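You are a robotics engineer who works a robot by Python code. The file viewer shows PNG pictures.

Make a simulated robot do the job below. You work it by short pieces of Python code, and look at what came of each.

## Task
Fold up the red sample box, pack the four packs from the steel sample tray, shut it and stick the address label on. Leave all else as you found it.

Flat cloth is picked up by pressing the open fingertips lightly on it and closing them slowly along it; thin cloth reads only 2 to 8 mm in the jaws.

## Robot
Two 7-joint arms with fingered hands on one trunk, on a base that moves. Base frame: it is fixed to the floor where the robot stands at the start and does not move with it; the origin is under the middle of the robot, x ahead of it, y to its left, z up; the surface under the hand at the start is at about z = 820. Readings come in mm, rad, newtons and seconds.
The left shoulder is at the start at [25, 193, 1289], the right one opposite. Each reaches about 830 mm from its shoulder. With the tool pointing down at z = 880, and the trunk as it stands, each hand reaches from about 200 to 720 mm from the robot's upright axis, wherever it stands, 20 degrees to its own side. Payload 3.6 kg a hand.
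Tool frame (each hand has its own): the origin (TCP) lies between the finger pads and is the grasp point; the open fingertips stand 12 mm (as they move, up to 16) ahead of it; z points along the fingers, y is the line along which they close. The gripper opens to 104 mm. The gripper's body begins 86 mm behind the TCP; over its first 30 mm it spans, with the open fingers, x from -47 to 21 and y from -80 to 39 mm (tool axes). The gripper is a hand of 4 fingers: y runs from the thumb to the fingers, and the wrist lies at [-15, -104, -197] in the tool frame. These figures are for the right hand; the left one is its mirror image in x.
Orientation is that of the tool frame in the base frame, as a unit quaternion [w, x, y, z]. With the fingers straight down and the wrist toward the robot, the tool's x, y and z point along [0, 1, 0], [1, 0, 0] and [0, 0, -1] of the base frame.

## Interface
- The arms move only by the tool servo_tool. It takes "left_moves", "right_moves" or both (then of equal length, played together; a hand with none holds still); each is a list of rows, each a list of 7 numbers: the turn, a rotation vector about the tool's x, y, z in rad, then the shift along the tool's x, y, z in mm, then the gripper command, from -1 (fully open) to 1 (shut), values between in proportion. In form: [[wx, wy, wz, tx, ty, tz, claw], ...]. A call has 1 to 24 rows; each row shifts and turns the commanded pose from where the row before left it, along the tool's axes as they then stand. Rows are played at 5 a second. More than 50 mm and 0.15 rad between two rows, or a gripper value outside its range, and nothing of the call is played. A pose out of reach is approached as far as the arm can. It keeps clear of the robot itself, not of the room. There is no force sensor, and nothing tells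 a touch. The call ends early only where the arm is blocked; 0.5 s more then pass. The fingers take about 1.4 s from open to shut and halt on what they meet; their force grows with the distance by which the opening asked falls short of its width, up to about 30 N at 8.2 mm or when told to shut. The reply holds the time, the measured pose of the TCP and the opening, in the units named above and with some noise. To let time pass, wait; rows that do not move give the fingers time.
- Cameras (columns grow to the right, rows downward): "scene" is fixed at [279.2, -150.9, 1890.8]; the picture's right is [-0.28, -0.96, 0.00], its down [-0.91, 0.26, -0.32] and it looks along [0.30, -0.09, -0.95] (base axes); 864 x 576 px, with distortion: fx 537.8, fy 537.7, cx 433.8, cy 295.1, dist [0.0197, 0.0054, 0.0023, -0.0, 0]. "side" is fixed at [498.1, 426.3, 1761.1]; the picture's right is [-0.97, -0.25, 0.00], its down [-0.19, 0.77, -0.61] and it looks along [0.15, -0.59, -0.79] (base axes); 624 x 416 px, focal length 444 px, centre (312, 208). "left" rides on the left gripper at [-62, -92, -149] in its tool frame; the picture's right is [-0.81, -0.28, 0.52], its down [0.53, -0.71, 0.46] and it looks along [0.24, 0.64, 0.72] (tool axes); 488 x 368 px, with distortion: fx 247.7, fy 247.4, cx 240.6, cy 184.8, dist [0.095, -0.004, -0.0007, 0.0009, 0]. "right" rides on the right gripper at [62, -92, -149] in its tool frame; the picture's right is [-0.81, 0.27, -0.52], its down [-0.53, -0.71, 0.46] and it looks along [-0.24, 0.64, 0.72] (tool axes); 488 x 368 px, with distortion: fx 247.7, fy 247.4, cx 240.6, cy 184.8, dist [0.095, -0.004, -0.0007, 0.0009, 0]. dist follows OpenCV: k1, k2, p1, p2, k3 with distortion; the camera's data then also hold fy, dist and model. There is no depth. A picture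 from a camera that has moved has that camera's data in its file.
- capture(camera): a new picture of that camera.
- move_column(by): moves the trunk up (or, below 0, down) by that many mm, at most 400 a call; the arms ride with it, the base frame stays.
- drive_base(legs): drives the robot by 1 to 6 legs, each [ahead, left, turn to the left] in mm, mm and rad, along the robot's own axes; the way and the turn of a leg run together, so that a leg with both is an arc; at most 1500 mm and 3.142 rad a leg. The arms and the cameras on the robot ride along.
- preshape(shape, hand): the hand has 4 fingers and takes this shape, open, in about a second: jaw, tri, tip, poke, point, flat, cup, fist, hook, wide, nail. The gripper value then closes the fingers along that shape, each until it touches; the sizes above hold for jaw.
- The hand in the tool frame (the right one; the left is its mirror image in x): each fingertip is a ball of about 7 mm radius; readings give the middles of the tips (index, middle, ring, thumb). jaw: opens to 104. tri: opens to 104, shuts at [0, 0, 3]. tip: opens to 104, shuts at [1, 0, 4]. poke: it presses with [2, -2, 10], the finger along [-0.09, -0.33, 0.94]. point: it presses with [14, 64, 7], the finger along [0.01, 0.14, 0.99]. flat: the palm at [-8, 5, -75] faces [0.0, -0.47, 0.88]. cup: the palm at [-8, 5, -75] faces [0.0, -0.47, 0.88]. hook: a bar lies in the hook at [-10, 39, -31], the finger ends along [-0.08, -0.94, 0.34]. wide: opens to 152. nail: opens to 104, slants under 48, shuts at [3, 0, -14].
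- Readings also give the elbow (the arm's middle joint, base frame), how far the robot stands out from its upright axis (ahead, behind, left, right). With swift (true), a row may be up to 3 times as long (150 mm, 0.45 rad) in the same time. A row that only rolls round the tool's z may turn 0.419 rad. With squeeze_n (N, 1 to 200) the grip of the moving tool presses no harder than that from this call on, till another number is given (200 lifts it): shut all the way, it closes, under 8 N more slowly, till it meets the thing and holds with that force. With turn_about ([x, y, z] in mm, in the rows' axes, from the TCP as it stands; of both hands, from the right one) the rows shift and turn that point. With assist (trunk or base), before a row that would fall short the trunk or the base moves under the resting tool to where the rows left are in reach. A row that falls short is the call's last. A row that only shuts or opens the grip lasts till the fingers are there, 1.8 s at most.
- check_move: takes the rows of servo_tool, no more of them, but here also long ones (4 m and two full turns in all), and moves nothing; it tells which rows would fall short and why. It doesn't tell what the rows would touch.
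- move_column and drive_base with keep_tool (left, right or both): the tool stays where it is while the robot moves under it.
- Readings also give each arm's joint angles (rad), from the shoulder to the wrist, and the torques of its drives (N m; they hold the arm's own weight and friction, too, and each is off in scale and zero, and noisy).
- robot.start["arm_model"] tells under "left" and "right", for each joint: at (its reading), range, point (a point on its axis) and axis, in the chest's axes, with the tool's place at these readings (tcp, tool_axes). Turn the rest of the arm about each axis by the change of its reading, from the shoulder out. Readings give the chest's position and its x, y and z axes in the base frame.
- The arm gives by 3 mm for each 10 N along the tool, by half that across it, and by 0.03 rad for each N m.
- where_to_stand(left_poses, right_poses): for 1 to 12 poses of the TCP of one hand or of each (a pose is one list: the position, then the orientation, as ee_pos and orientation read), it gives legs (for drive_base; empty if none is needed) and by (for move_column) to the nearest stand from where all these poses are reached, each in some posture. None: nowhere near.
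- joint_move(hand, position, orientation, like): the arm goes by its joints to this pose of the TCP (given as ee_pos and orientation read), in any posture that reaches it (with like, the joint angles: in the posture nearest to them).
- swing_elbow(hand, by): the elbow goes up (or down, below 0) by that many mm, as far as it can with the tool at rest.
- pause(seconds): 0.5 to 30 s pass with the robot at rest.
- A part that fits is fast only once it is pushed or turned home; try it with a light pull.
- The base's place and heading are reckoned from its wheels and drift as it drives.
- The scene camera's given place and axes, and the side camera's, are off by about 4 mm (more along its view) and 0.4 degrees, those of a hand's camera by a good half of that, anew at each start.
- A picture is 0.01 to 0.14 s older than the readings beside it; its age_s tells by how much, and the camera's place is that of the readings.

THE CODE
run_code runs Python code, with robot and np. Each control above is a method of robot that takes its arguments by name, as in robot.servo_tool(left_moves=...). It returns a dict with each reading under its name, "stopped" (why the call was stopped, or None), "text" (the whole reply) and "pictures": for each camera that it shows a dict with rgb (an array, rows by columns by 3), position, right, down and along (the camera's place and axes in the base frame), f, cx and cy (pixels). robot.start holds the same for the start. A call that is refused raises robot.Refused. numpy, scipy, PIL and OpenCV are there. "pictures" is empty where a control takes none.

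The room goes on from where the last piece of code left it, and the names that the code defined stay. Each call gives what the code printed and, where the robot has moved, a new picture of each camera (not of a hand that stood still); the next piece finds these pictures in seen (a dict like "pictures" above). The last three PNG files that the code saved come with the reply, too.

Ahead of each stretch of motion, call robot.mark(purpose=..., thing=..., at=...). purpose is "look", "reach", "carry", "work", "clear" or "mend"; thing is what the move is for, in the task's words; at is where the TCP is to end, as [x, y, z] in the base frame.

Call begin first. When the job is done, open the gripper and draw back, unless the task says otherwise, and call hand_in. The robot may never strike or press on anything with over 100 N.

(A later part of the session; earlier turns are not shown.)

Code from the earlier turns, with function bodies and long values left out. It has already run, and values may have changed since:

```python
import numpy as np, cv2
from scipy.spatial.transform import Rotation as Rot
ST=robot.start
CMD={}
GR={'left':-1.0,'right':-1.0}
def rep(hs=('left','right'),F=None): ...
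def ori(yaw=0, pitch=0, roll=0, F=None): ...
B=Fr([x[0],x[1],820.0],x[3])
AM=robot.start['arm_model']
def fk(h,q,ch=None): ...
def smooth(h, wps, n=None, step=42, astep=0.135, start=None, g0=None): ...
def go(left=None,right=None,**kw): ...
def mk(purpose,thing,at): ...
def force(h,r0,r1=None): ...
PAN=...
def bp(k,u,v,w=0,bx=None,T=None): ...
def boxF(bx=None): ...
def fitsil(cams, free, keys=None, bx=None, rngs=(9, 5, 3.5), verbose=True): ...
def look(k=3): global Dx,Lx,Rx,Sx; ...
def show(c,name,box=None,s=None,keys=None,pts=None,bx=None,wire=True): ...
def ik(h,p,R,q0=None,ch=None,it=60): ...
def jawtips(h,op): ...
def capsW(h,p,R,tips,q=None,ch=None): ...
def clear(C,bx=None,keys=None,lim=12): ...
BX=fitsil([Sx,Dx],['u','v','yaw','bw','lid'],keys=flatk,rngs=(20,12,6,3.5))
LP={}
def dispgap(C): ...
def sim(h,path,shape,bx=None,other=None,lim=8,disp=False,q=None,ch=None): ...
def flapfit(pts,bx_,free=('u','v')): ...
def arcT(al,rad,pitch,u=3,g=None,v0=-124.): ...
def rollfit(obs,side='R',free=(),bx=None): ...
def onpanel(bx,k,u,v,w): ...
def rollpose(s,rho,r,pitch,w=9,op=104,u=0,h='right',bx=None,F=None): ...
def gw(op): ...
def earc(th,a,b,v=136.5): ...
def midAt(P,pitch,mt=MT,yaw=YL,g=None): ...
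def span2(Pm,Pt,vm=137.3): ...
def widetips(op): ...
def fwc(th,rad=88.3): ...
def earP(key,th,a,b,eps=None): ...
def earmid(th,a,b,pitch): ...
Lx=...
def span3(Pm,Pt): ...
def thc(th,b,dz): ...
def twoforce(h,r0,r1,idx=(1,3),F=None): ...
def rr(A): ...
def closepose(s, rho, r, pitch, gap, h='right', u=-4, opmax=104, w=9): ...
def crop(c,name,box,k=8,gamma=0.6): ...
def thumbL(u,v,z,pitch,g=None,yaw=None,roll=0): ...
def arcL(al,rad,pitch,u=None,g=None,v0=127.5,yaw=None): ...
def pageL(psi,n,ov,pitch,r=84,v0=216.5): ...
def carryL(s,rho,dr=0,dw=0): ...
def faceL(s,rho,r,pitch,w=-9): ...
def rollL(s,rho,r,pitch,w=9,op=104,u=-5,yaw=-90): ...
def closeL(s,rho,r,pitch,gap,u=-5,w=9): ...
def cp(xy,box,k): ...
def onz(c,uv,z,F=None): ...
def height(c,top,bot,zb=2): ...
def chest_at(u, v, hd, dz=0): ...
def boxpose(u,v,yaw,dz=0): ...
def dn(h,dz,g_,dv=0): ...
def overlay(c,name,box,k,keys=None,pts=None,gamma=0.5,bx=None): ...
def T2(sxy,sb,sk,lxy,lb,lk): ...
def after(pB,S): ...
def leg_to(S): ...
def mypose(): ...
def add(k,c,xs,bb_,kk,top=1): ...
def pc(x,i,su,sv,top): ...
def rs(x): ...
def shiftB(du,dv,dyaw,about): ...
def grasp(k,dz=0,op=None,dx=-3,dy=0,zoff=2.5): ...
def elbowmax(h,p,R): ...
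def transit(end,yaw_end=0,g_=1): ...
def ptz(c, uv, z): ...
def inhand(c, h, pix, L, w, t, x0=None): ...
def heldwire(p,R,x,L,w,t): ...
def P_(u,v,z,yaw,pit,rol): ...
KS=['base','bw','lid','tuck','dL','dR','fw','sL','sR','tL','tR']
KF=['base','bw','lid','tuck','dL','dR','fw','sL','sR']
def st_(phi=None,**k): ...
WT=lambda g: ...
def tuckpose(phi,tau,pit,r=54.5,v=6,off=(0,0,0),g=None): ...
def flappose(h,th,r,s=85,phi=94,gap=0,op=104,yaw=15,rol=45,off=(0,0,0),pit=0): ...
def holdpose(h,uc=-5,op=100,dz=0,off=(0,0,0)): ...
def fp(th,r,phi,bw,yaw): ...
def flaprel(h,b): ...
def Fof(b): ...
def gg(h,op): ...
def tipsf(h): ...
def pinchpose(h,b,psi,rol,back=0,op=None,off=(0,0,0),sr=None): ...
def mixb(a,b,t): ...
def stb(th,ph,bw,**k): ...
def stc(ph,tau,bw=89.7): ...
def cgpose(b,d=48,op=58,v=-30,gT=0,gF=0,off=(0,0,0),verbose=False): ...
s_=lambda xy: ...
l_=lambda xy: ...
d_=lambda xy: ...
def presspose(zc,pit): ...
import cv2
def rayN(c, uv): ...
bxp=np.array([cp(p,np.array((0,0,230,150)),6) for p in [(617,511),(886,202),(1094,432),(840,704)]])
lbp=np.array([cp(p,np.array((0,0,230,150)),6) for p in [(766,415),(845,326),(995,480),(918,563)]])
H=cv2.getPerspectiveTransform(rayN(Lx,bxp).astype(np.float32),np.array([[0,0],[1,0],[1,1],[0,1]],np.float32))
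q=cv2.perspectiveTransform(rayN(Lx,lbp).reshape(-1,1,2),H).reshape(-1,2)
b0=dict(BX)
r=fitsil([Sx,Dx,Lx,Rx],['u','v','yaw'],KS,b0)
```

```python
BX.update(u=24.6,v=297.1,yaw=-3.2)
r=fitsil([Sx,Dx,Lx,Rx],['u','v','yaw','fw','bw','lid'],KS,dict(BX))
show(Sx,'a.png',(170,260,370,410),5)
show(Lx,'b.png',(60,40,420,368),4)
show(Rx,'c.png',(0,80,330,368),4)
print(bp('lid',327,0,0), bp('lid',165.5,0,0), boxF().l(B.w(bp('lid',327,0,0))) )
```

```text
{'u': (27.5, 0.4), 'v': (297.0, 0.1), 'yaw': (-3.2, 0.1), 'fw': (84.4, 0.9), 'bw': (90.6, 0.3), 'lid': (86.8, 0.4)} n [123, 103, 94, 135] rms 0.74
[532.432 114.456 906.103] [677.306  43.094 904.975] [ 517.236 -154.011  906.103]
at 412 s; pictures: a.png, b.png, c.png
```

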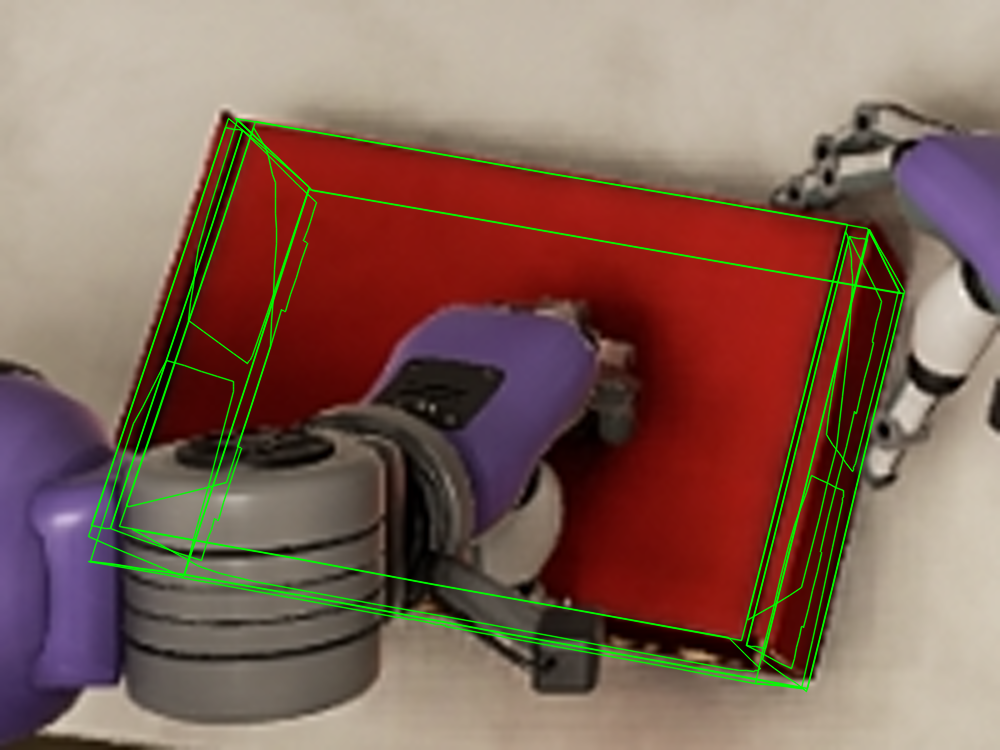

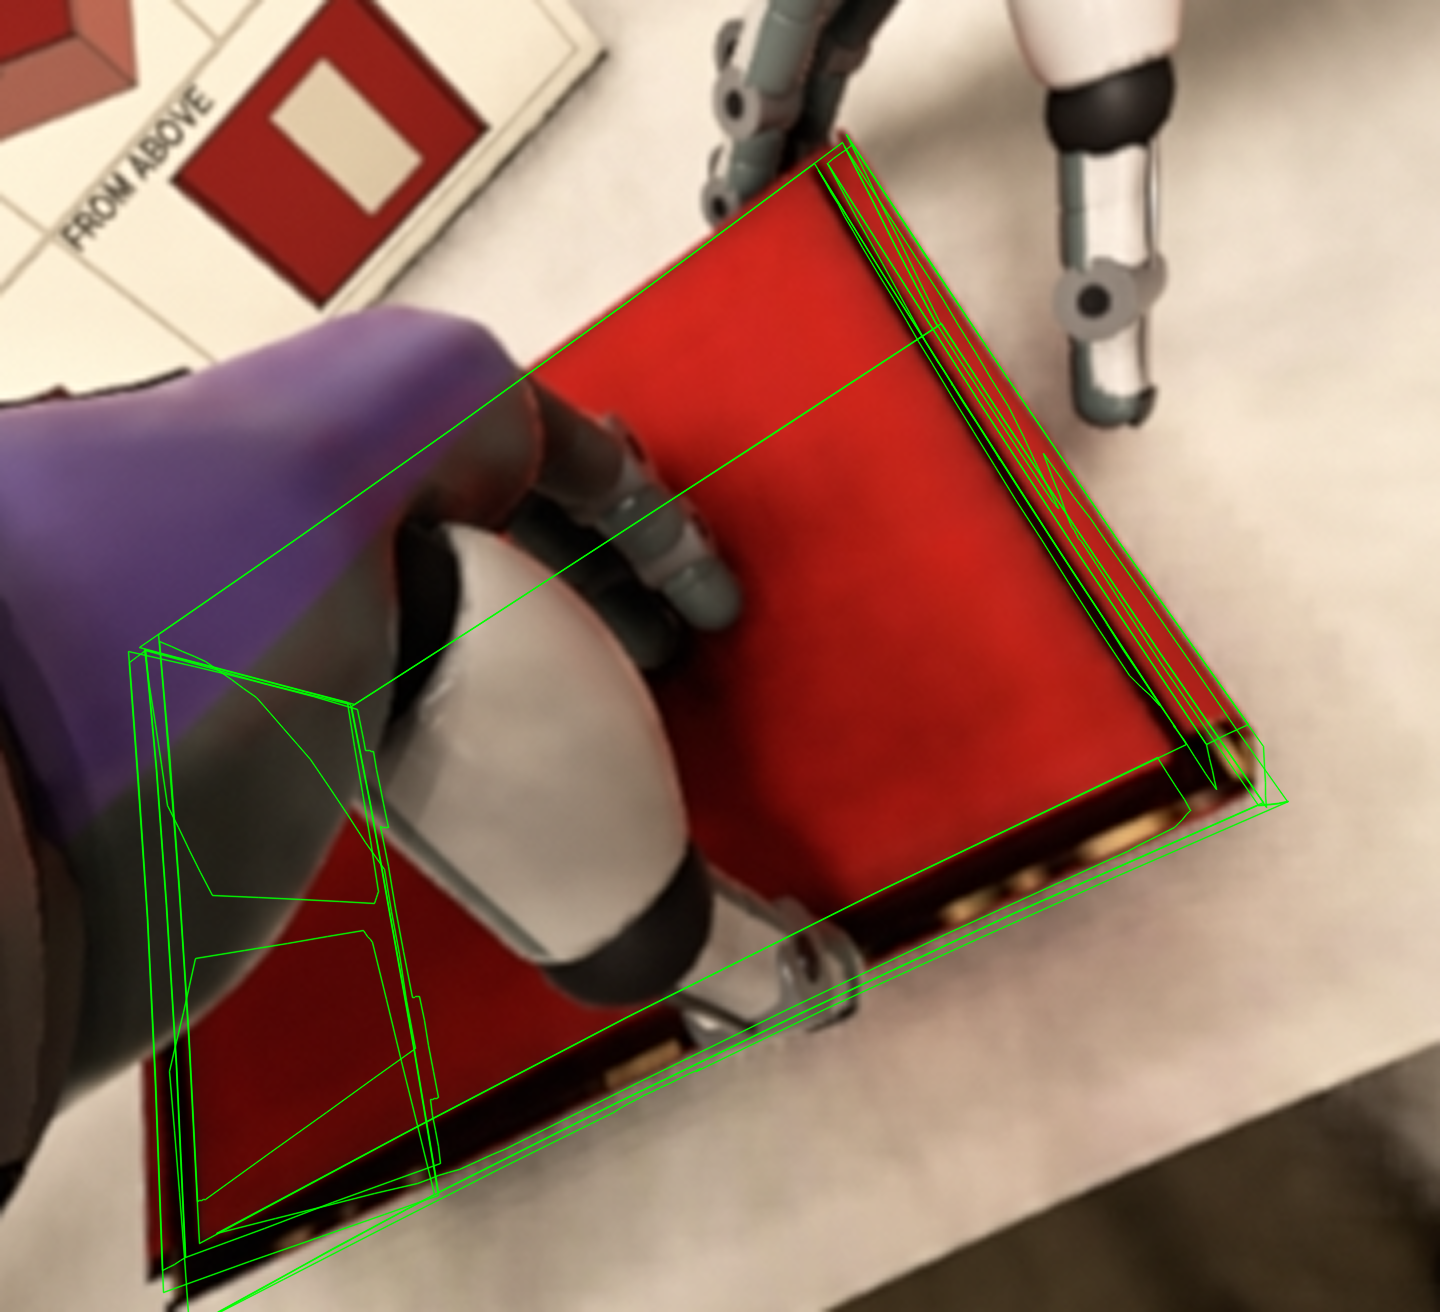

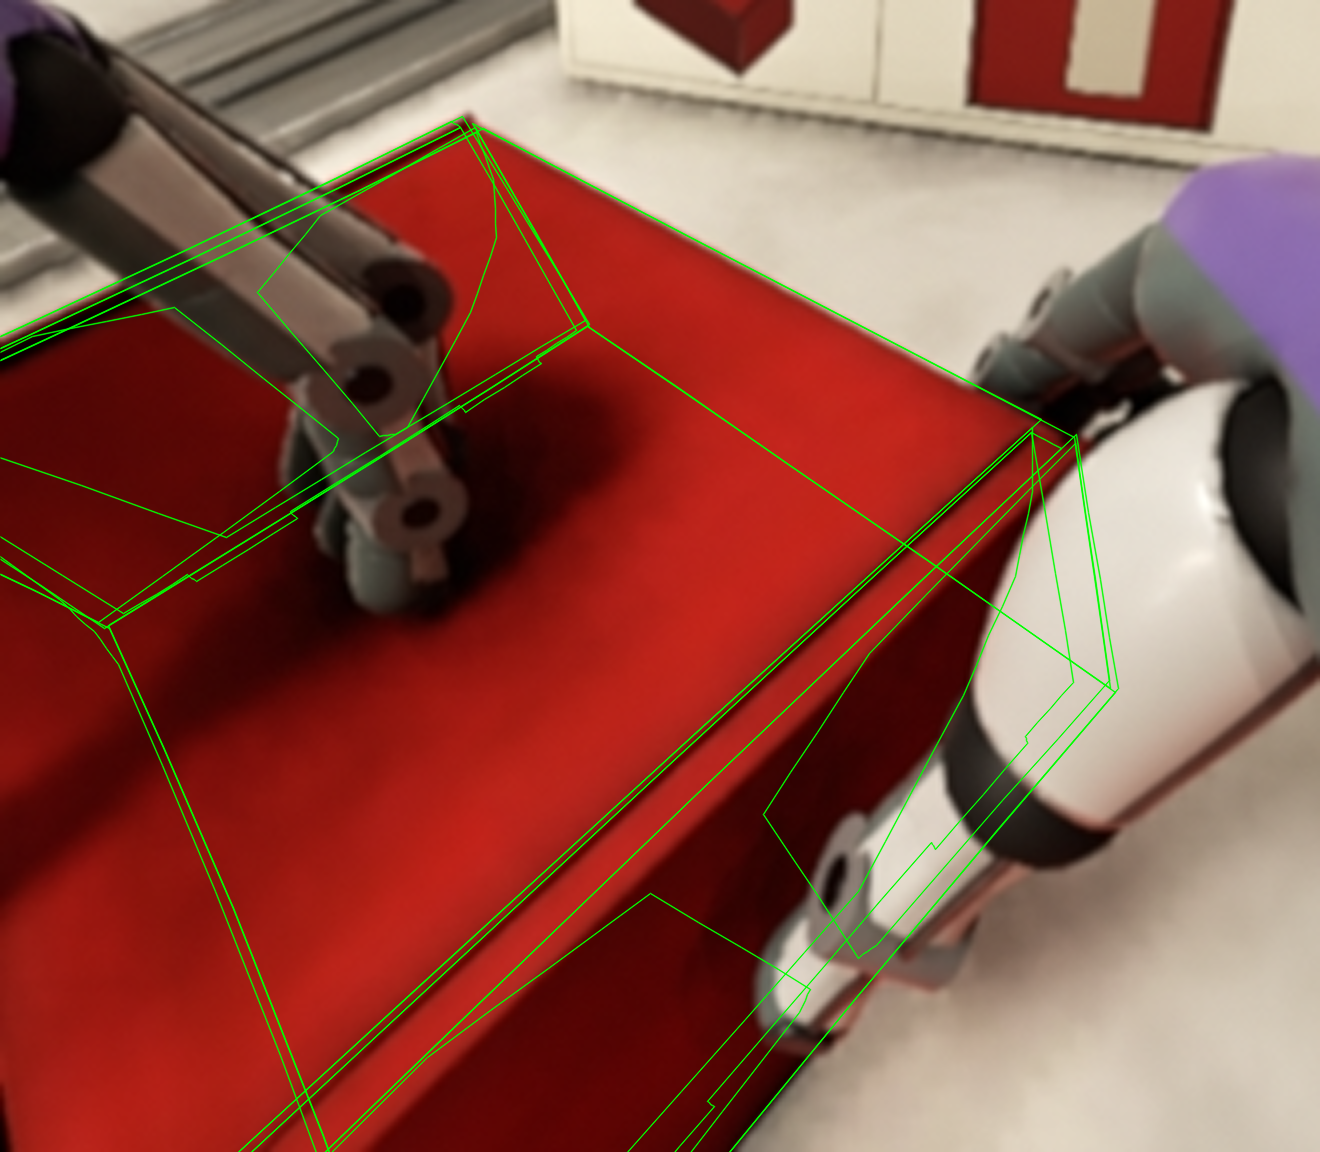

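```python
BX.update(u=25.8,v=297.1,yaw=-3.2,fw=84.5,bw=89.5,lid=89.5)
Fb=boxF()
for k in ['lid','tuck','dL','fw']: print(k,PAN[k])
rep(['left','right'],Fb)
```

```text
lid ('bw', (165.5, 0), (1, 0), [(165.5, -118), (165.5, 118), (327, 118), (327, -118)])
tuck ('lid', (327, 0), (1, 0), [(327, -113), (327, 113), (388, 113), (399, 108), (404, 96), (404, -96), (399, -108), (388, -113)])
dL ('lid', (0, 118), (0, 1), [(168, 118), (171, 133), (180, 150), (200, 168), (237, 192), (294, 192), (319, 120), (319, 118)])
fw ('base', (-82, 0), (-1, 0), [(-82, -126), (-82, 126), (-165.5, 126), (-165.5, 10), (-158, 7), (-155.5, 0), (-158, -7), (-165.5, -10), (-165.5, -126)])
left tcp [-50. -48. 103.] err [-1.5 -0.7 -0.6] rot [-0.3 -0.  -0.1] open 64.6 wide
   tips [[-12.6, -53.1, 91.1], [-13.6, -36.0, 91.5], [-11.9, -19.0, 94.4], [-90.3, -49.8, 108.6]] tool [[-6.3, 38.8, 4.0], [10.8, 38.3, 3.6], [27.8, 39.9, 0.2], [-0.5, -40.7, 2.9]]
   q [1.215, 0.293, -1.532, 1.808, 0.621, -1.532, 1.489] tau [12.4, -0.35, 5.42, 3.54, -0.46, -0.01, -0.06] elb [-172.  249.  329.]
right tcp [  47.7 -118.7   63.9] err [-0.  -1.3 -0.1] rot [0.2 0.1 0.1] open 101.0 jaw
   tips [[89.5, -87.7, 64.1], [101.9, -95.5, 53.4], [110.8, -108.8, 44.5], [-6.0, -146.0, 62.3]] tool [[5.7, 51.4, 5.3], [-10.9, 58.7, 4.1], [-28.5, 60.3, -0.6], [-0.3, -60.3, 1.9]]
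   q [1.159, 0.771, -1.588, 1.178, -0.559, 0.585, 2.506] tau [15.67, 3.74, 5.68, 1.74, 0.6, 0.13, -0.03] elb [-199. -396.  351.]
t 411.6 base [199.4, 257.5, -0.397] chest [195.2, 256.1, 1307.4] [0.9081, -0.3843, -0.166]
at 412 s; pictures: none, as the robot has not moved
```

```python
crop(Sx,'a.png',(555,205,640,295),12,1.0)
crop(Dx,'b.png',(325,90,400,155),14,1.0)
print(LP)
```

```text
{'lab_bl': array([ 331.991, -286.711,   73.181]), 'lab_br': array([ 331.266, -364.015,   75.832]), 'lab_fr': array([ 215.786, -365.113,   72.761]), 'lab_fl': array([ 217.605, -288.236,   69.296]), 'd_bl': array([ 358.186, -266.804,   70.857]), 'd_br': array([ 360.319, -386.747,   67.649]), 'd_fl': array([ 251.796, -267.91 ,   67.276]), 'd_fr': array([ 250.986, -388.105,   66.012]), 'd_fl0': array([ 249.21 , -266.305,    1.694])}
at 412 s; pictures: a.png, b.png
```

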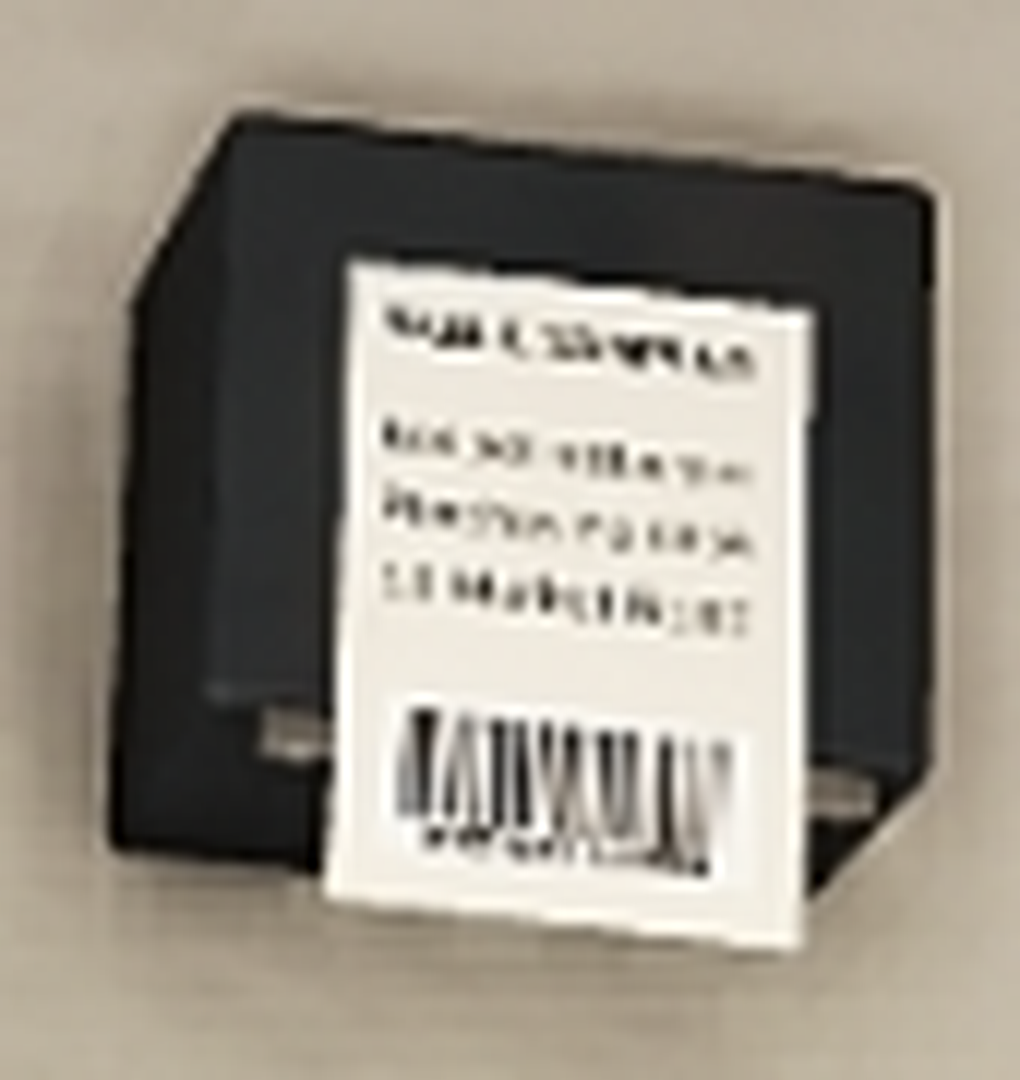

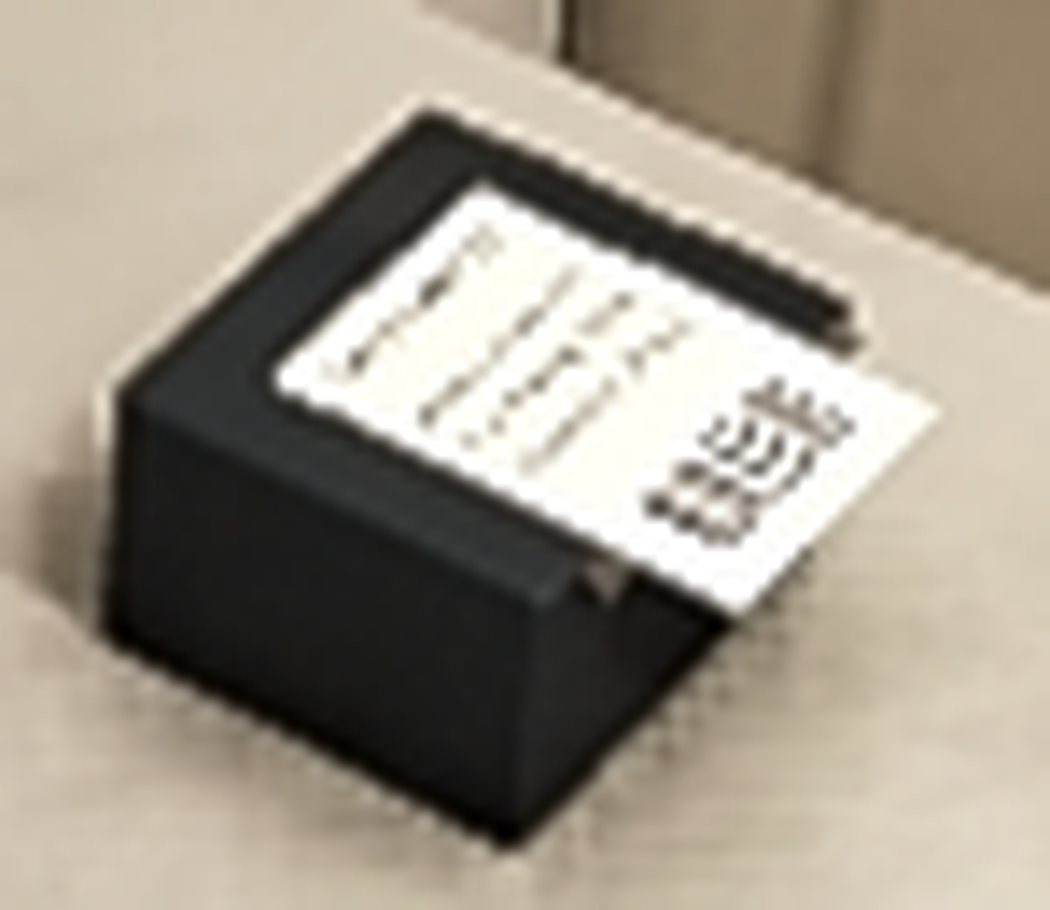

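```python
lo,hi=np.array(AM['right']['range']).T
print(np.c_[lo,hi].round(2).tolist())
def tabgap(C):
    g=1e9
    for a,b,r in C:
        for t in np.linspace(0,1,9):
            p=B.l(a+(b-a)*t); d=np.hypot(max(-117-p[0],0),max(p[2],0))-r
            g=min(g,d)
    return round(g)
def evalpose(h,p,R,S,dz=0,op=30,q0=None):
    ch=chest_at(*S,dz=dz); q,e=ik(h,p,R,q0,ch=ch)
    l_,h_=np.array(AM[h]['range']).T
    C=capsW(h,p,R,jawtips(h,op),q,ch)
    pts=fk(h,q,ch)[2]
    return q,e,np.minimum(q-l_,h_-q).min(),C,pts
for pit in (55,62):
  for S in [(-400,150,0),(-400,80,0),(-400,0,0),(-430,50,0),(-400,100,-10),(-380,120,10),(-450,-50,0)]:
    p=B.w([226,-326,71]);R=ori(0,pit,0)
    q,e,m,C,pts=evalpose('right',p,R,S)
    print(pit,S,'e',round(e),'marg',round(m,2),q.round(2),'tab',tabgap(C),'elb',B.l(pts[3]).round(0),'wr',B.l(pts[5]).round(0))
```

```text
[[-1.15, 2.97], [-0.4, 2.57], [-2.57, 2.57], [0.03, 2.51], [-2.86, 2.86], [-2.01, 2.01], [-3.0, 3.0]]
55 (-400, 150, 0) e 52 marg 0.03 [ 0.87  0.84 -1.33  0.85 -1.57 -0.68  2.97] tab 41 elb [-231. -260.  314.] wr [ -11. -291.  129.]
55 (-400, 80, 0) e 22 marg 0.03 [ 0.89  0.77 -1.38  0.84 -1.57 -0.73  2.97] tab 41 elb [-219. -312.  304.] wr [  -3. -322.  112.]
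55 (-400, 0, 0) e 0 marg 0.15 [ 0.89  0.68 -1.4   0.89 -1.5  -0.77  2.85] tab 41 elb [-210. -370.  291.] wr [   5. -341.   99.]
55 (-430, 50, 0) e 21 marg 0.03 [ 0.94  0.66 -1.4   0.73 -1.57 -0.7   2.97] tab 41 elb [-226. -314.  298.] wr [  -4. -324.  113.]
55 (-400, 100, -10) e 18 marg 0.16 [ 0.95  0.26  0.14  0.19 -0.68  0.74  0.63] tab 41 elb [-204. -218.  291.] wr [  -6. -331.  113.]
55 (-380, 120, 10) e 26 marg 0.03 [ 0.55  1.02 -1.07  1.01 -1.57 -0.79  2.97] tab 41 elb [-206. -304.  317.] wr [  -1. -316.  113.]
55 (-450, -50, 0) e 0 marg 0.05 [ 1.06  0.43 -1.74  0.58 -1.29 -0.81  2.95] tab 41 elb [-207. -351.  296.] wr [   5. -341.   99.]
62 (-400, 150, 0) e 64 marg 0.03 [ 0.85  0.81 -1.35  0.81 -1.57 -0.82  2.97] tab 19 elb [-231. -252.  306.] wr [ -18. -284.  112.]
62 (-400, 80, 0) e 33 marg 0.03 [ 0.87  0.73 -1.4   0.8  -1.57 -0.88  2.97] tab 19 elb [-219. -302.  294.] wr [ -10. -313.   94.]
62 (-400, 0, 0) e 3 marg 0.03 [ 0.88  0.6  -1.45  0.73 -1.57 -0.94  2.97] tab 19 elb [-203. -348.  279.] wr [   2. -339.   74.]
62 (-430, 50, 0) e 34 marg 0.03 [ 0.92  0.62 -1.41  0.7  -1.57 -0.84  2.97] tab 19 elb [-227. -305.  290.] wr [ -12. -315.   96.]
62 (-400, 100, -10) e 55 marg 0.03 [ 1.    0.56 -1.53  0.71 -1.57 -0.8   2.97] tab 19 elb [-238. -272.  298.] wr [ -20. -296.  109.]
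62 (-380, 120, 10) e 37 marg 0.03 [ 0.56  0.97 -1.11  0.95 -1.57 -0.94  2.97] tab 19 elb [-203. -294.  306.] wr [  -7. -307.   94.]
62 (-450, -50, 0) e 12 marg 0.03 [ 0.96  0.39 -1.45  0.51 -1.57 -0.87  2.97] tab 19 elb [-219. -338.  276.] wr [  -4. -335.   82.]
at 412 s; pictures: none, as the robot has not moved
```

```python
qs=np.array([0.89,0.68,-1.4,0.89,1.64,0.77,-0.29])
for pit in (55,60):
  for S in [(-400,150,0),(-400,80,0),(-400,40,0),(-400,0,0),(-380,80,0),(-380,100,10),(-380,60,5),(-360,100,5)]:
    p=B.w([226,-326,71]);R=ori(0,pit,0)
    q,e,m,C,pts=evalpose('right',p,R,S,q0=qs)
    print(pit,S,'e',round(e),'marg',round(m,2),q.round(2),'tab',tabgap(C),'elb',B.l(pts[3]).round(0),'wr',B.l(pts[5]).round(0))
print('place')
for pit,z in ((60,135),(72,112)):
  for S in [(-500,300,0),(-550,300,0),(-550,380,0),(-600,300,0),(-520,230,20),(-560,200,20),(-600,380,0)]:
    p,R=P_(-42,-20,z,0,pit,0)
    q,e,m,C,pts=evalpose('right',p,R,S,q0=qs,op=2)
    print(pit,S,'e',round(e),'marg',round(m,2),q.round(2),'tab',tabgap(C),'elb',B.l(pts[3]).round(0),'wr',B.l(pts[5]).round(0),clear(C,BX,lim=15))
```

```text
55 (-400, 150, 0) e 17 marg 0.16 [ 0.96  0.58 -1.52  0.19  1.19  0.85  0.51] tab 41 elb [-187. -193.  291.] wr [  -4. -330.  112.]
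55 (-400, 80, 0) e 0 marg 0.54 [ 0.95  0.66 -1.54  0.57  1.46  0.81  0.13] tab 41 elb [-198. -285.  298.] wr [   5. -341.   99.]
55 (-400, 40, 0) e 0 marg 0.73 [ 0.91  0.69 -1.46  0.77  1.55  0.78 -0.1 ] tab 41 elb [-207. -333.  296.] wr [   5. -341.   99.]
55 (-400, 0, 0) e 0 marg 0.86 [ 0.88  0.68 -1.4   0.89  1.64  0.77 -0.29] tab 41 elb [-210. -370.  291.] wr [   5. -341.   99.]
55 (-380, 80, 0) e 0 marg 0.72 [ 0.9   0.76 -1.49  0.76  1.5   0.82  0.01] tab 41 elb [-198. -310.  303.] wr [   5. -341.   99.]
55 (-380, 100, 10) e 0 marg 0.83 [ 0.74  0.98 -1.43  0.87  1.62  0.92  0.01] tab 41 elb [-180. -310.  319.] wr [   5. -341.   99.]
55 (-380, 60, 5) e 0 marg 0.9 [ 0.8   0.88 -1.41  0.94  1.63  0.85 -0.15] tab 41 elb [-194. -344.  309.] wr [   5. -341.   99.]
55 (-360, 100, 5) e 0 marg 0.87 [ 0.78  0.94 -1.45  0.9   1.57  0.89 -0.02] tab 41 elb [-185. -316.  316.] wr [   5. -341.   99.]
60 (-400, 150, 0) e 26 marg 0.16 [ 0.93  0.57 -1.51  0.19  1.24  0.93  0.45] tab 27 elb [-190. -190.  285.] wr [ -11. -324.  101.]
60 (-400, 80, 0) e 1 marg 0.17 [ 0.94  0.48 -1.62  0.2   1.41  0.96  0.34] tab 27 elb [-183. -233.  274.] wr [   3. -340.   80.]
60 (-400, 40, 0) e 0 marg 0.57 [ 0.91  0.61 -1.49  0.61  1.5   0.91  0.01] tab 27 elb [-199. -310.  284.] wr [   3. -341.   79.]
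60 (-400, 0, 0) e 0 marg 0.73 [ 0.88  0.61 -1.43  0.76  1.56  0.89 -0.18] tab 27 elb [-204. -352.  281.] wr [   3. -341.   79.]
60 (-380, 80, 0) e 0 marg 0.55 [ 0.89  0.67 -1.52  0.59  1.46  0.94  0.11] tab 27 elb [-190. -287.  288.] wr [   3. -341.   79.]
60 (-380, 100, 10) e 0 marg 0.69 [ 0.73  0.9  -1.43  0.73  1.58  1.02  0.08] tab 27 elb [-175. -292.  302.] wr [   3. -341.   79.]
60 (-380, 60, 5) e 0 marg 0.78 [ 0.79  0.81 -1.42  0.81  1.57  0.96 -0.06] tab 27 elb [-189. -327.  295.] wr [   3. -341.   79.]
60 (-360, 100, 5) e 0 marg 0.73 [ 0.77  0.86 -1.45  0.77  1.53  1.    0.05] tab 27 elb [-179. -300.  301.] wr [   3. -341.   79.]
place
60 (-500, 300, 0) e 0 marg 0.68 [ 0.63  0.37 -1.37  1.64  1.94  1.33 -1.36] tab 114 elb [-345.   17.  217.] wr [-241.  277.  143.] {}
60 (-550, 300, 0) e 0 marg 0.72 [ 0.72  0.32 -1.35  1.48  1.99  1.25 -1.3 ] tab 114 elb [-369.   32.  228.] wr [-241.  277.  143.] {}
60 (-550, 380, 0) e 0 marg 0.79 [ 0.73  0.55 -1.36  1.6   2.01  1.21 -1.2 ] tab 114 elb [-380.   46.  249.] wr [-241.  277.  143.] {}
60 (-600, 300, 0) e 0 marg 0.66 [ 0.8   0.26 -1.32  1.3   2.01  1.15 -1.22] tab 114 elb [-395.   52.  240.] wr [-241.  277.  143.] {}
60 (-520, 230, 20) e 0 marg 0.46 [ 0.59  0.42 -1.25  1.63  1.98  1.55 -1.4 ] tab 114 elb [-282.    0.  217.] wr [-241.  277.  143.] {}
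60 (-560, 200, 20) e 0 marg 0.53 [ 0.68  0.32 -1.23  1.45  2.02  1.48 -1.36] tab 114 elb [-306.    6.  223.] wr [-241.  277.  143.] {}
60 (-600, 380, 0) e 0 marg 0.83 [ 0.81  0.47 -1.34  1.42  2.04  1.12 -1.14] tab 114 elb [-406.   67.  255.] wr [-241.  277.  143.] {}
72 (-500, 300, 0) e 0 marg 0.65 [ 0.56  0.27 -1.33  1.33  1.59  1.35 -1.09] tab 76 elb [-361.   48.  202.] wr [-238.  277.   74.] {'fw/t0': 9, 'fw/t1': 6, 'lid/t1': -3, 'lid/t2': -2, 'tuck/t1': 0, 'tuck/t2': 6}
72 (-550, 300, 0) e 0 marg 0.61 [ 0.65  0.2  -1.32  1.15  1.63  1.29 -1.  ] tab 76 elb [-382.   68.  212.] wr [-238.  277.   74.] {'fw/t0': 9, 'fw/t1': 6, 'lid/t1': -3, 'lid/t2': -2, 'tuck/t1': 0, 'tuck/t2': 6}
72 (-550, 380, 0) e 0 marg 0.74 [ 0.64  0.42 -1.31  1.29  1.64  1.27 -0.92] tab 76 elb [-392.   84.  224.] wr [-238.  277.   74.] {'fw/t0': 9, 'fw/t1': 6, 'lid/t1': -3, 'lid/t2': -2, 'tuck/t1': 0, 'tuck/t2': 6}
72 (-600, 300, 0) e 0 marg 0.51 [ 0.76  0.11 -1.32  0.91  1.64  1.23 -0.87] tab 76 elb [-404.   97.  228.] wr [-238.  277.   74.] {'fw/t0': 9, 'fw/t1': 6, 'lid/t1': -3, 'lid/t2': -2, 'tuck/t1': 0, 'tuck/t2': 6}
72 (-520, 230, 20) e 0 marg 0.45 [ 0.53  0.31 -1.22  1.32  1.68  1.55 -1.17] tab 76 elb [-305.   26.  202.] wr [-238.  277.   74.] {'fw/t0': 9, 'fw/t1': 6, 'lid/t1': -3, 'lid/t2': -2, 'tuck/t1': 0, 'tuck/t2': 6}
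72 (-560, 200, 20) e 0 marg 0.51 [ 0.63  0.2  -1.21  1.12  1.72  1.49 -1.11] tab 76 elb [-327.   38.  210.] wr [-238.  277.   74.] {'fw/t0': 9, 'fw/t1': 6, 'lid/t1': -3, 'lid/t2': -2, 'tuck/t1': 0, 'tuck/t2': 6}
72 (-600, 380, 0) e 0 marg 0.73 [ 0.74  0.33 -1.31  1.08  1.65  1.2  -0.82] tab 76 elb [-414.  110.  232.] wr [-238.  277.   74.] {'fw/t0': 9, 'fw/t1': 6, 'lid/t1': -3, 'lid/t2': -2, 'tuck/t1': 0, 'tuck/t2': 6}
at 412 s; pictures: none, as the robot has not moved
```

```python
def pose7(p,R):
    x,y,z,w=Rot.from_matrix(R).as_quat(); return [*map(float,p),float(w),float(x),float(y),float(z)]
pk=(B.w([226,-326,71]),ori(0,56,0)); pl1=P_(-42,-20,135,0,58,0); pl2=P_(-42,-20,118,0,66,0)
r=robot.where_to_stand(right_poses=[pose7(*pk),pose7(*pl1),pose7(*pl2)])
print(r['text'])
for S in [(-430,50,10),(-420,70,12),(-440,20,10),(-450,60,20),(-420,100,20),(-470,0,15)]:
    for nm,(p,R) in (('pick',pk),('pl1',pl1),('pl2',pl2)):
        q,e,m,C,pts=evalpose('right',p,R,S,q0=qs,op=2)
        Rz=Rot.from_euler('z',-S[2],degrees=True)
        print(S,nm,'e',round(e),'marg',round(m,2),q.round(2),'elb',Rz.apply(B.l(pts[3])-[S[0],S[1],0]).round(0),'wr',Rz.apply(B.l(pts[5])-[S[0],S[1],0]).round(0))
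print({k:v for k,v in ST.items() if 'stand' in k or 'out' in k})
```

```text
legs: [[0.0, -150.0, 0.0], [0.0, 0.0, 0.262]]
by: -200.0
(-430, 50, 10) pick e 0 marg 0.67 [ 0.83  0.81 -1.42  0.71  1.6   0.85 -0.02] elb [ 165. -401.  301.] wr [ 360. -460.   95.]
(-430, 50, 10) pl1 e 0 marg 0.09 [ 0.55 -0.31 -1.3   1.02  1.76  1.5  -1.42] elb [131. -74. 219.] wr [226. 191. 151.]
(-430, 50, 10) pl2 e 1 marg 0.03 [ 0.67 -0.37 -1.56  0.74  1.9   1.65 -1.18] elb [150. -56. 238.] wr [226. 189. 103.]
(-420, 70, 12) pick e 0 marg 0.71 [ 0.78  0.88 -1.41  0.74  1.62  0.89  0.01] elb [ 146. -419.  307.] wr [ 329. -490.   95.]
(-420, 70, 12) pl1 e 0 marg 0.19 [ 0.52 -0.21 -1.3   1.18  1.76  1.54 -1.47] elb [ 126. -104.  205.] wr [219. 165. 151.]
(-420, 70, 12) pl2 e 0 marg 0.13 [ 0.51 -0.27 -1.32  0.93  1.62  1.57 -1.28] elb [123. -86. 211.] wr [219. 165. 103.]
(-440, 20, 10) pick e 0 marg 0.71 [ 0.84  0.77 -1.39  0.74  1.64  0.83 -0.12] elb [ 172. -393.  297.] wr [ 375. -433.   95.]
(-440, 20, 10) pl1 e 8 marg 0.03 [ 0.76 -0.37 -1.57  0.88  2.12  1.62 -1.31] elb [173. -56. 252.] wr [239. 209. 154.]
(-440, 20, 10) pl2 e 23 marg 0.03 [ 0.7  -0.37 -1.57  0.76  1.94  1.6  -1.2 ] elb [159. -56. 243.] wr [235. 193. 116.]
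(-450, 60, 20) pick e 0 marg 0.67 [ 0.7   0.95 -1.37  0.71  1.7   0.92  0.03] elb [ 124. -433.  311.] wr [ 290. -532.   95.]
(-450, 60, 20) pl1 e 0 marg 0.27 [ 0.62 -0.14 -1.27  1.17  1.88  1.61 -1.45] elb [ 156. -126.  213.] wr [271. 132. 151.]
(-450, 60, 20) pl2 e 0 marg 0.19 [ 0.59 -0.21 -1.25  0.92  1.69  1.6  -1.27] elb [ 147. -104.  215.] wr [271. 132. 103.]
(-420, 100, 20) pick e 0 marg 0.7 [ 0.63  1.02 -1.4   0.73  1.7   0.98  0.12] elb [ 103. -447.  319.] wr [ 248. -559.   95.]
(-420, 100, 20) pl1 e 0 marg 0.34 [ 0.52 -0.01 -1.3   1.4   1.83  1.67 -1.52] elb [ 132. -164.  195.] wr [229. 105. 151.]
(-420, 100, 20) pl2 e 0 marg 0.33 [ 0.47 -0.07 -1.26  1.19  1.63  1.63 -1.36] elb [ 118. -147.  192.] wr [229. 105. 103.]
(-470, 0, 15) pick e 0 marg 0.64 [ 0.83  0.77 -1.36  0.68  1.68  0.83 -0.11] elb [ 170. -393.  296.] wr [ 370. -452.   95.]
(-470, 0, 15) pl1 e 13 marg 0.03 [ 0.86 -0.37 -1.57  0.77  2.24  1.6  -1.25] elb [195. -56. 269.] wr [289. 194. 157.]
(-470, 0, 15) pl2 e 29 marg 0.03 [ 0.8  -0.37 -1.57  0.67  2.06  1.59 -1.15] elb [181. -56. 258.] wr [282. 178. 120.]
{"left joints allow a turn about the tool's z of": [2.793, -2.094], 'stands out': [565.0, 260.0, 307.0, 451.0]}
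at 412 s; pictures: scene, side
```

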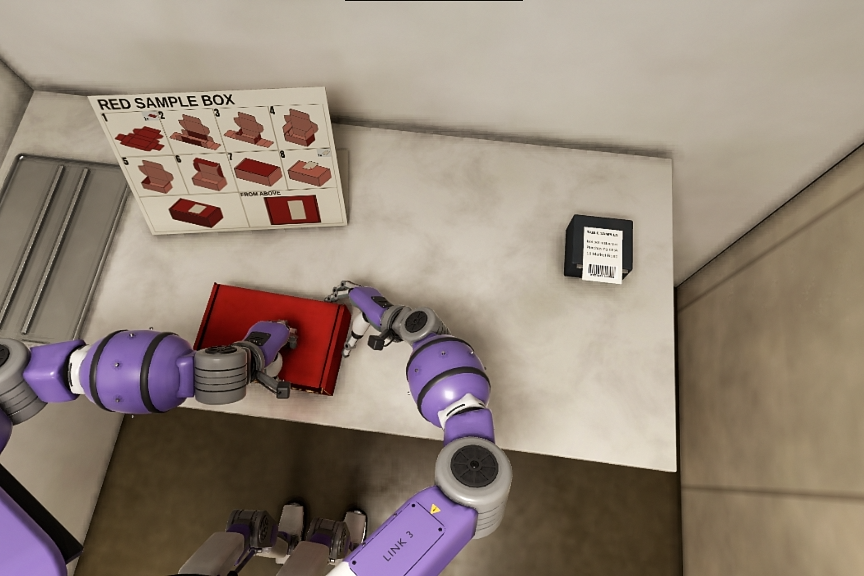

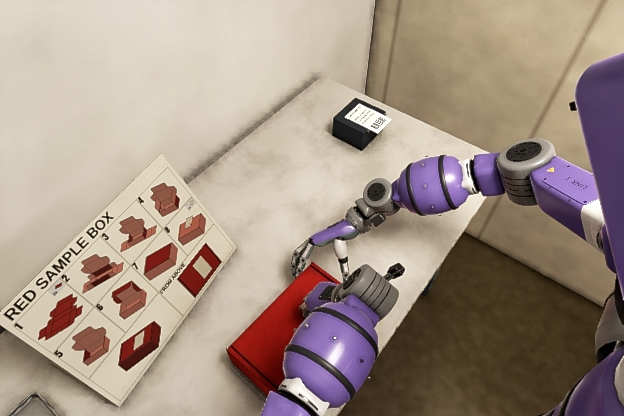

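```python
Fb=boxF()
pR,RR=CMD['right']; pL,RL=CMD['left']
d=lambda u,v,z: Fb.R@np.array([u,v,z],float)
rw=[(pR+d(12,-10,2),RR,-1),(pR+d(18,-42,16),RR,-1),(pR+d(10,-85,70),ori(15,12,30,Fb),-0.6)]
lw=[(pL+d(0,0,-1),RL,None),(pL+d(0,0,-2.5),RL,None),(pL+d(0,0,-2.5),RL,None)]
pr=smooth('right',rw,step=25)
print(len(pr))
_=sim('right',pr,'jaw',lim=10)
print(GR, Fb.l(pL),Fb.l(pR))
```

```text
7
0 [[113.0, -103.0, 55.0], [5.0, -153.0, 64.0]] ik 0 q4 1.11 {}  
1 [[119.0, -123.0, 62.0], [11.0, -173.0, 71.0]] ik 0 q4 1.07 {}  
2 [[121.0, -143.0, 74.0], [12.0, -189.0, 81.0]] ik 0 q4 1.14 {}  
3 [[120.0, -164.0, 89.0], [13.0, -197.0, 91.0]] ik 0 q4 1.33 {}  
4 [[117.0, -182.0, 106.0], [13.0, -204.0, 103.0]] ik 0 q4 1.5 {}  
5 [[111.0, -197.0, 125.0], [11.0, -208.0, 116.0]] ik 0 q4 1.66 {}  
6 [[108.0, -202.0, 134.0], [10.0, -209.0, 123.0]] ik 0 q4 1.74 {}  
{'left': 0.13157894736842102, 'right': -1.0} [-48.44  -47.316 103.564] [  47.778 -117.382   63.99 ]
at 412 s; pictures: none, as the robot has not moved
```

```python
r0=dict(ST)
pl=[(pL+d(0,0,z),RL,GR['left']) for z in (-0.5,-1.5,-2.5,-2.5,-2.5,-2.5,-2.5)]
mk('work','press the lid of the red sample box home',pl[-1][0])
go(left=pl,right=pr)
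rep(['left','right'],Fb); print(force('left',r0))
look()
crop(Sx,'a.png',(170,260,370,410),5)
crop(Lx,'b.png',(60,40,420,368),3)
crop(Rx,'c.png',(0,0,488,368),2)
```

```text
left tcp [-48.5 -47.1 102.6] err [-0.   0.2  1.5] rot [-0.5 -0.5 -0.1] open 66.4 wide
   tips [[-10.3, -51.7, 90.8], [-10.0, -34.8, 90.3], [-10.4, -18.1, 94.2], [-88.9, -48.9, 107.9]] tool [[-5.7, 39.6, 4.0], [11.2, 40.5, 4.2], [27.8, 39.9, 0.2], [-0.5, -40.7, 2.9]]
   q [1.206, 0.293, -1.536, 1.799, 0.614, -1.52, 1.487] tau [12.27, -0.17, 4.29, 2.24, -0.17, 0.05, 0.09] elb [-171.  249.  333.]
right tcp [  57.  -202.   134.4] err [-0.8  0.4  0.4] rot [ 0.1 -0.1  0.1] open 86.0 jaw
   tips [[103.1, -186.7, 141.0], [106.6, -201.9, 134.6], [110.8, -216.6, 129.2], [8.3, -208.1, 122.9]] tool [[5.6, 48.3, 5.9], [-11.1, 48.2, 3.6], [-27.0, 49.0, 0.7], [0.2, -50.3, 2.9]]
   q [1.607, 1.11, -2.119, 1.733, -0.602, -0.077, 2.684] tau [12.98, 1.67, 6.16, 1.0, 0.04, -0.31, -0.02] elb [-246. -472.  448.]
t 414.2 base [199.5, 257.4, -0.397] chest [195.1, 255.6, 1308.9] [0.9092, -0.3848, -0.1592]
[-0.1  0.5  3.1]
at 414 s; pictures: scene, right, side, a.png, b.png, c.png
```

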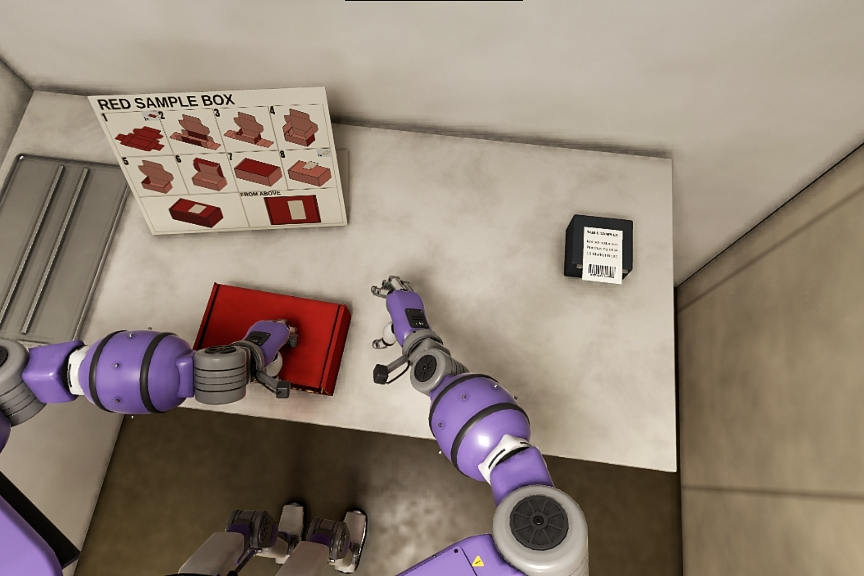

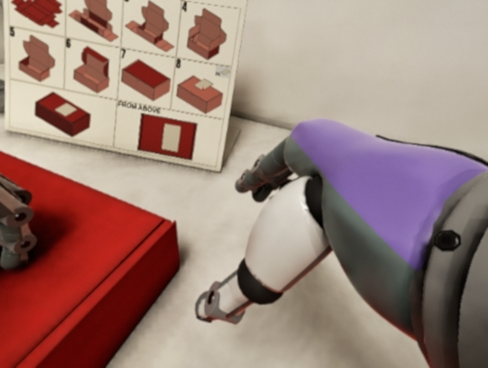

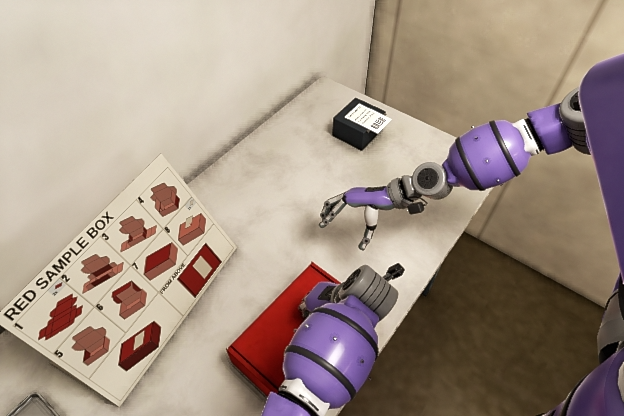

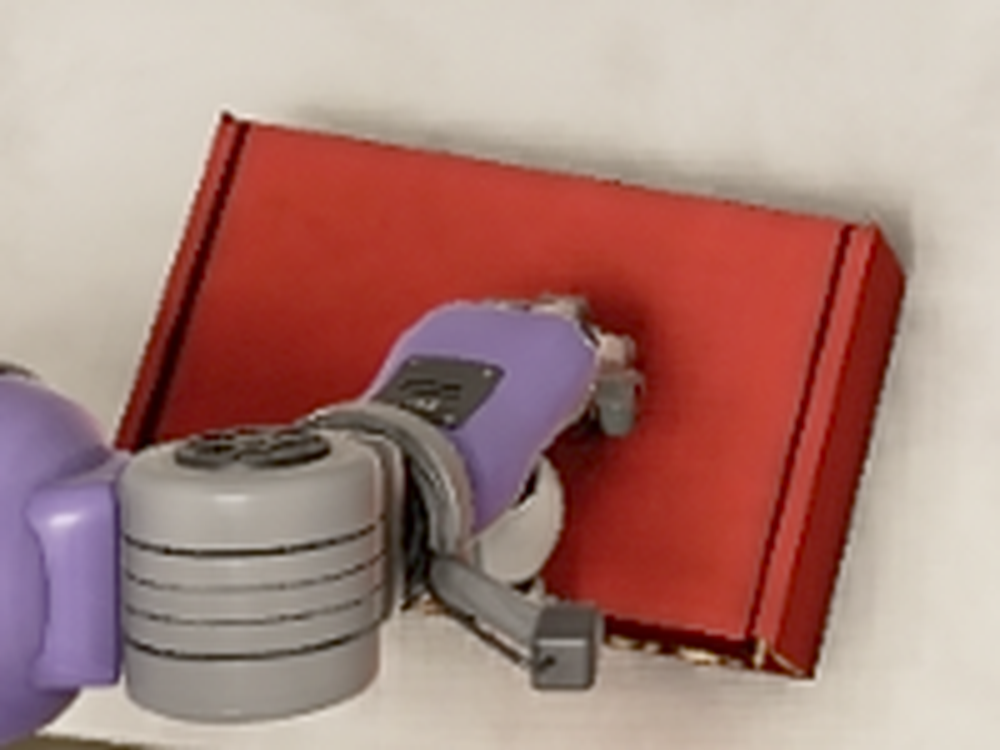

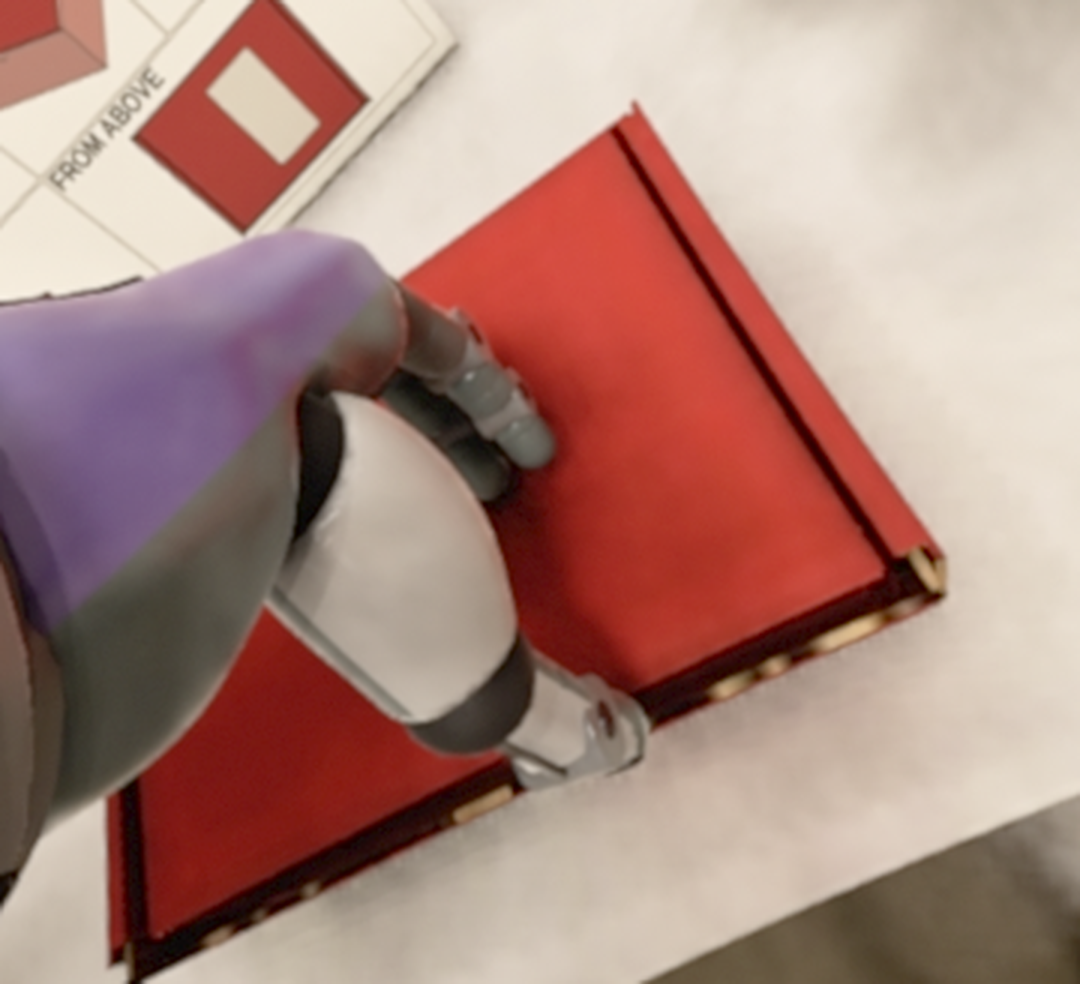

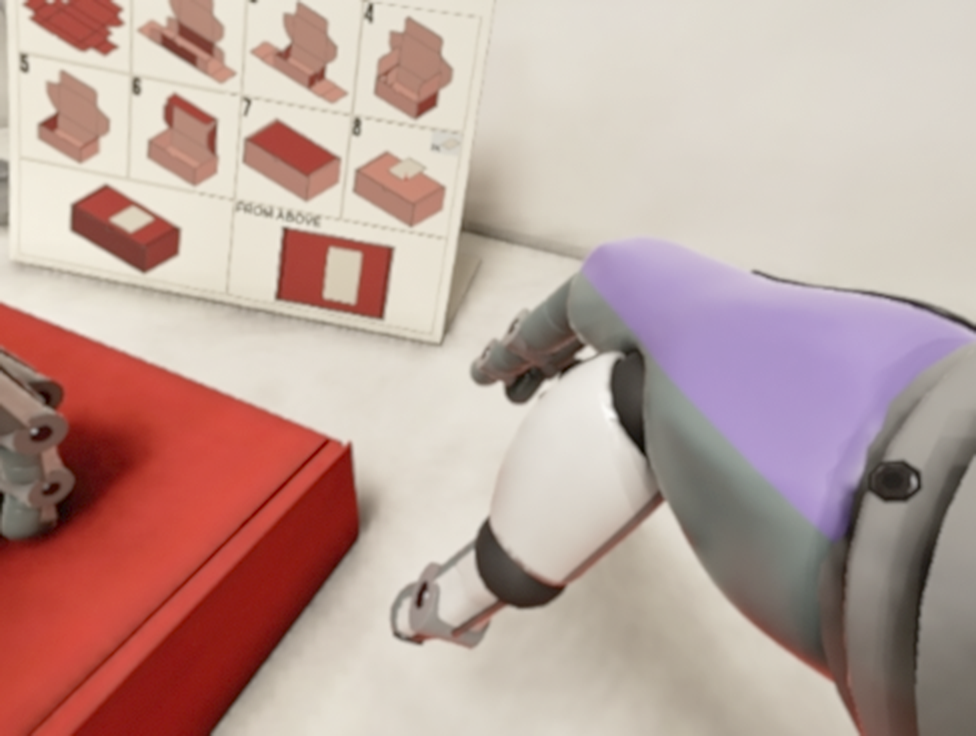

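```python
pL,RL=CMD['left']
pl=[(pL+d(0,v,z),RL,GR['left']) for v,z in ((0,5),(1,16),(6,34),(12,48))]
mk('clear','lid of the red sample box',pl[-1][0])
go(left=pl)
rep(['left'],Fb)
look()
crop(Sx,'a.png',(170,260,370,410),5)
crop(Lx,'b.png',(60,40,420,368),3)
crop(Rx,'c.png',(0,120,300,368),4)
```

```text
left tcp [-47.7 -34.3 148.1] err [ 0.8  1.1 -1. ] rot [-0.2 -0.1  0. ] open 66.4 wide
   tips [[-9.6, -38.7, 136.0], [-9.3, -21.7, 135.6], [-9.7, -5.1, 139.6], [-88.1, -36.2, 153.7]] tool [[-5.7, 39.6, 4.0], [11.2, 40.5, 4.2], [27.8, 39.9, 0.2], [-0.5, -40.7, 2.9]]
   q [1.286, 0.335, -1.482, 1.902, 0.712, -1.607, 1.484] tau [14.75, -1.44, 6.36, 4.18, -0.4, 0.06, 0.05] elb [-165.  264.  354.]
t 415.5 base [199.5, 257.4, -0.397] chest [196.6, 256.6, 1308.2] [0.9083, -0.3844, -0.1652]
at 416 s; pictures: scene, left, side, a.png, b.png, c.png
```

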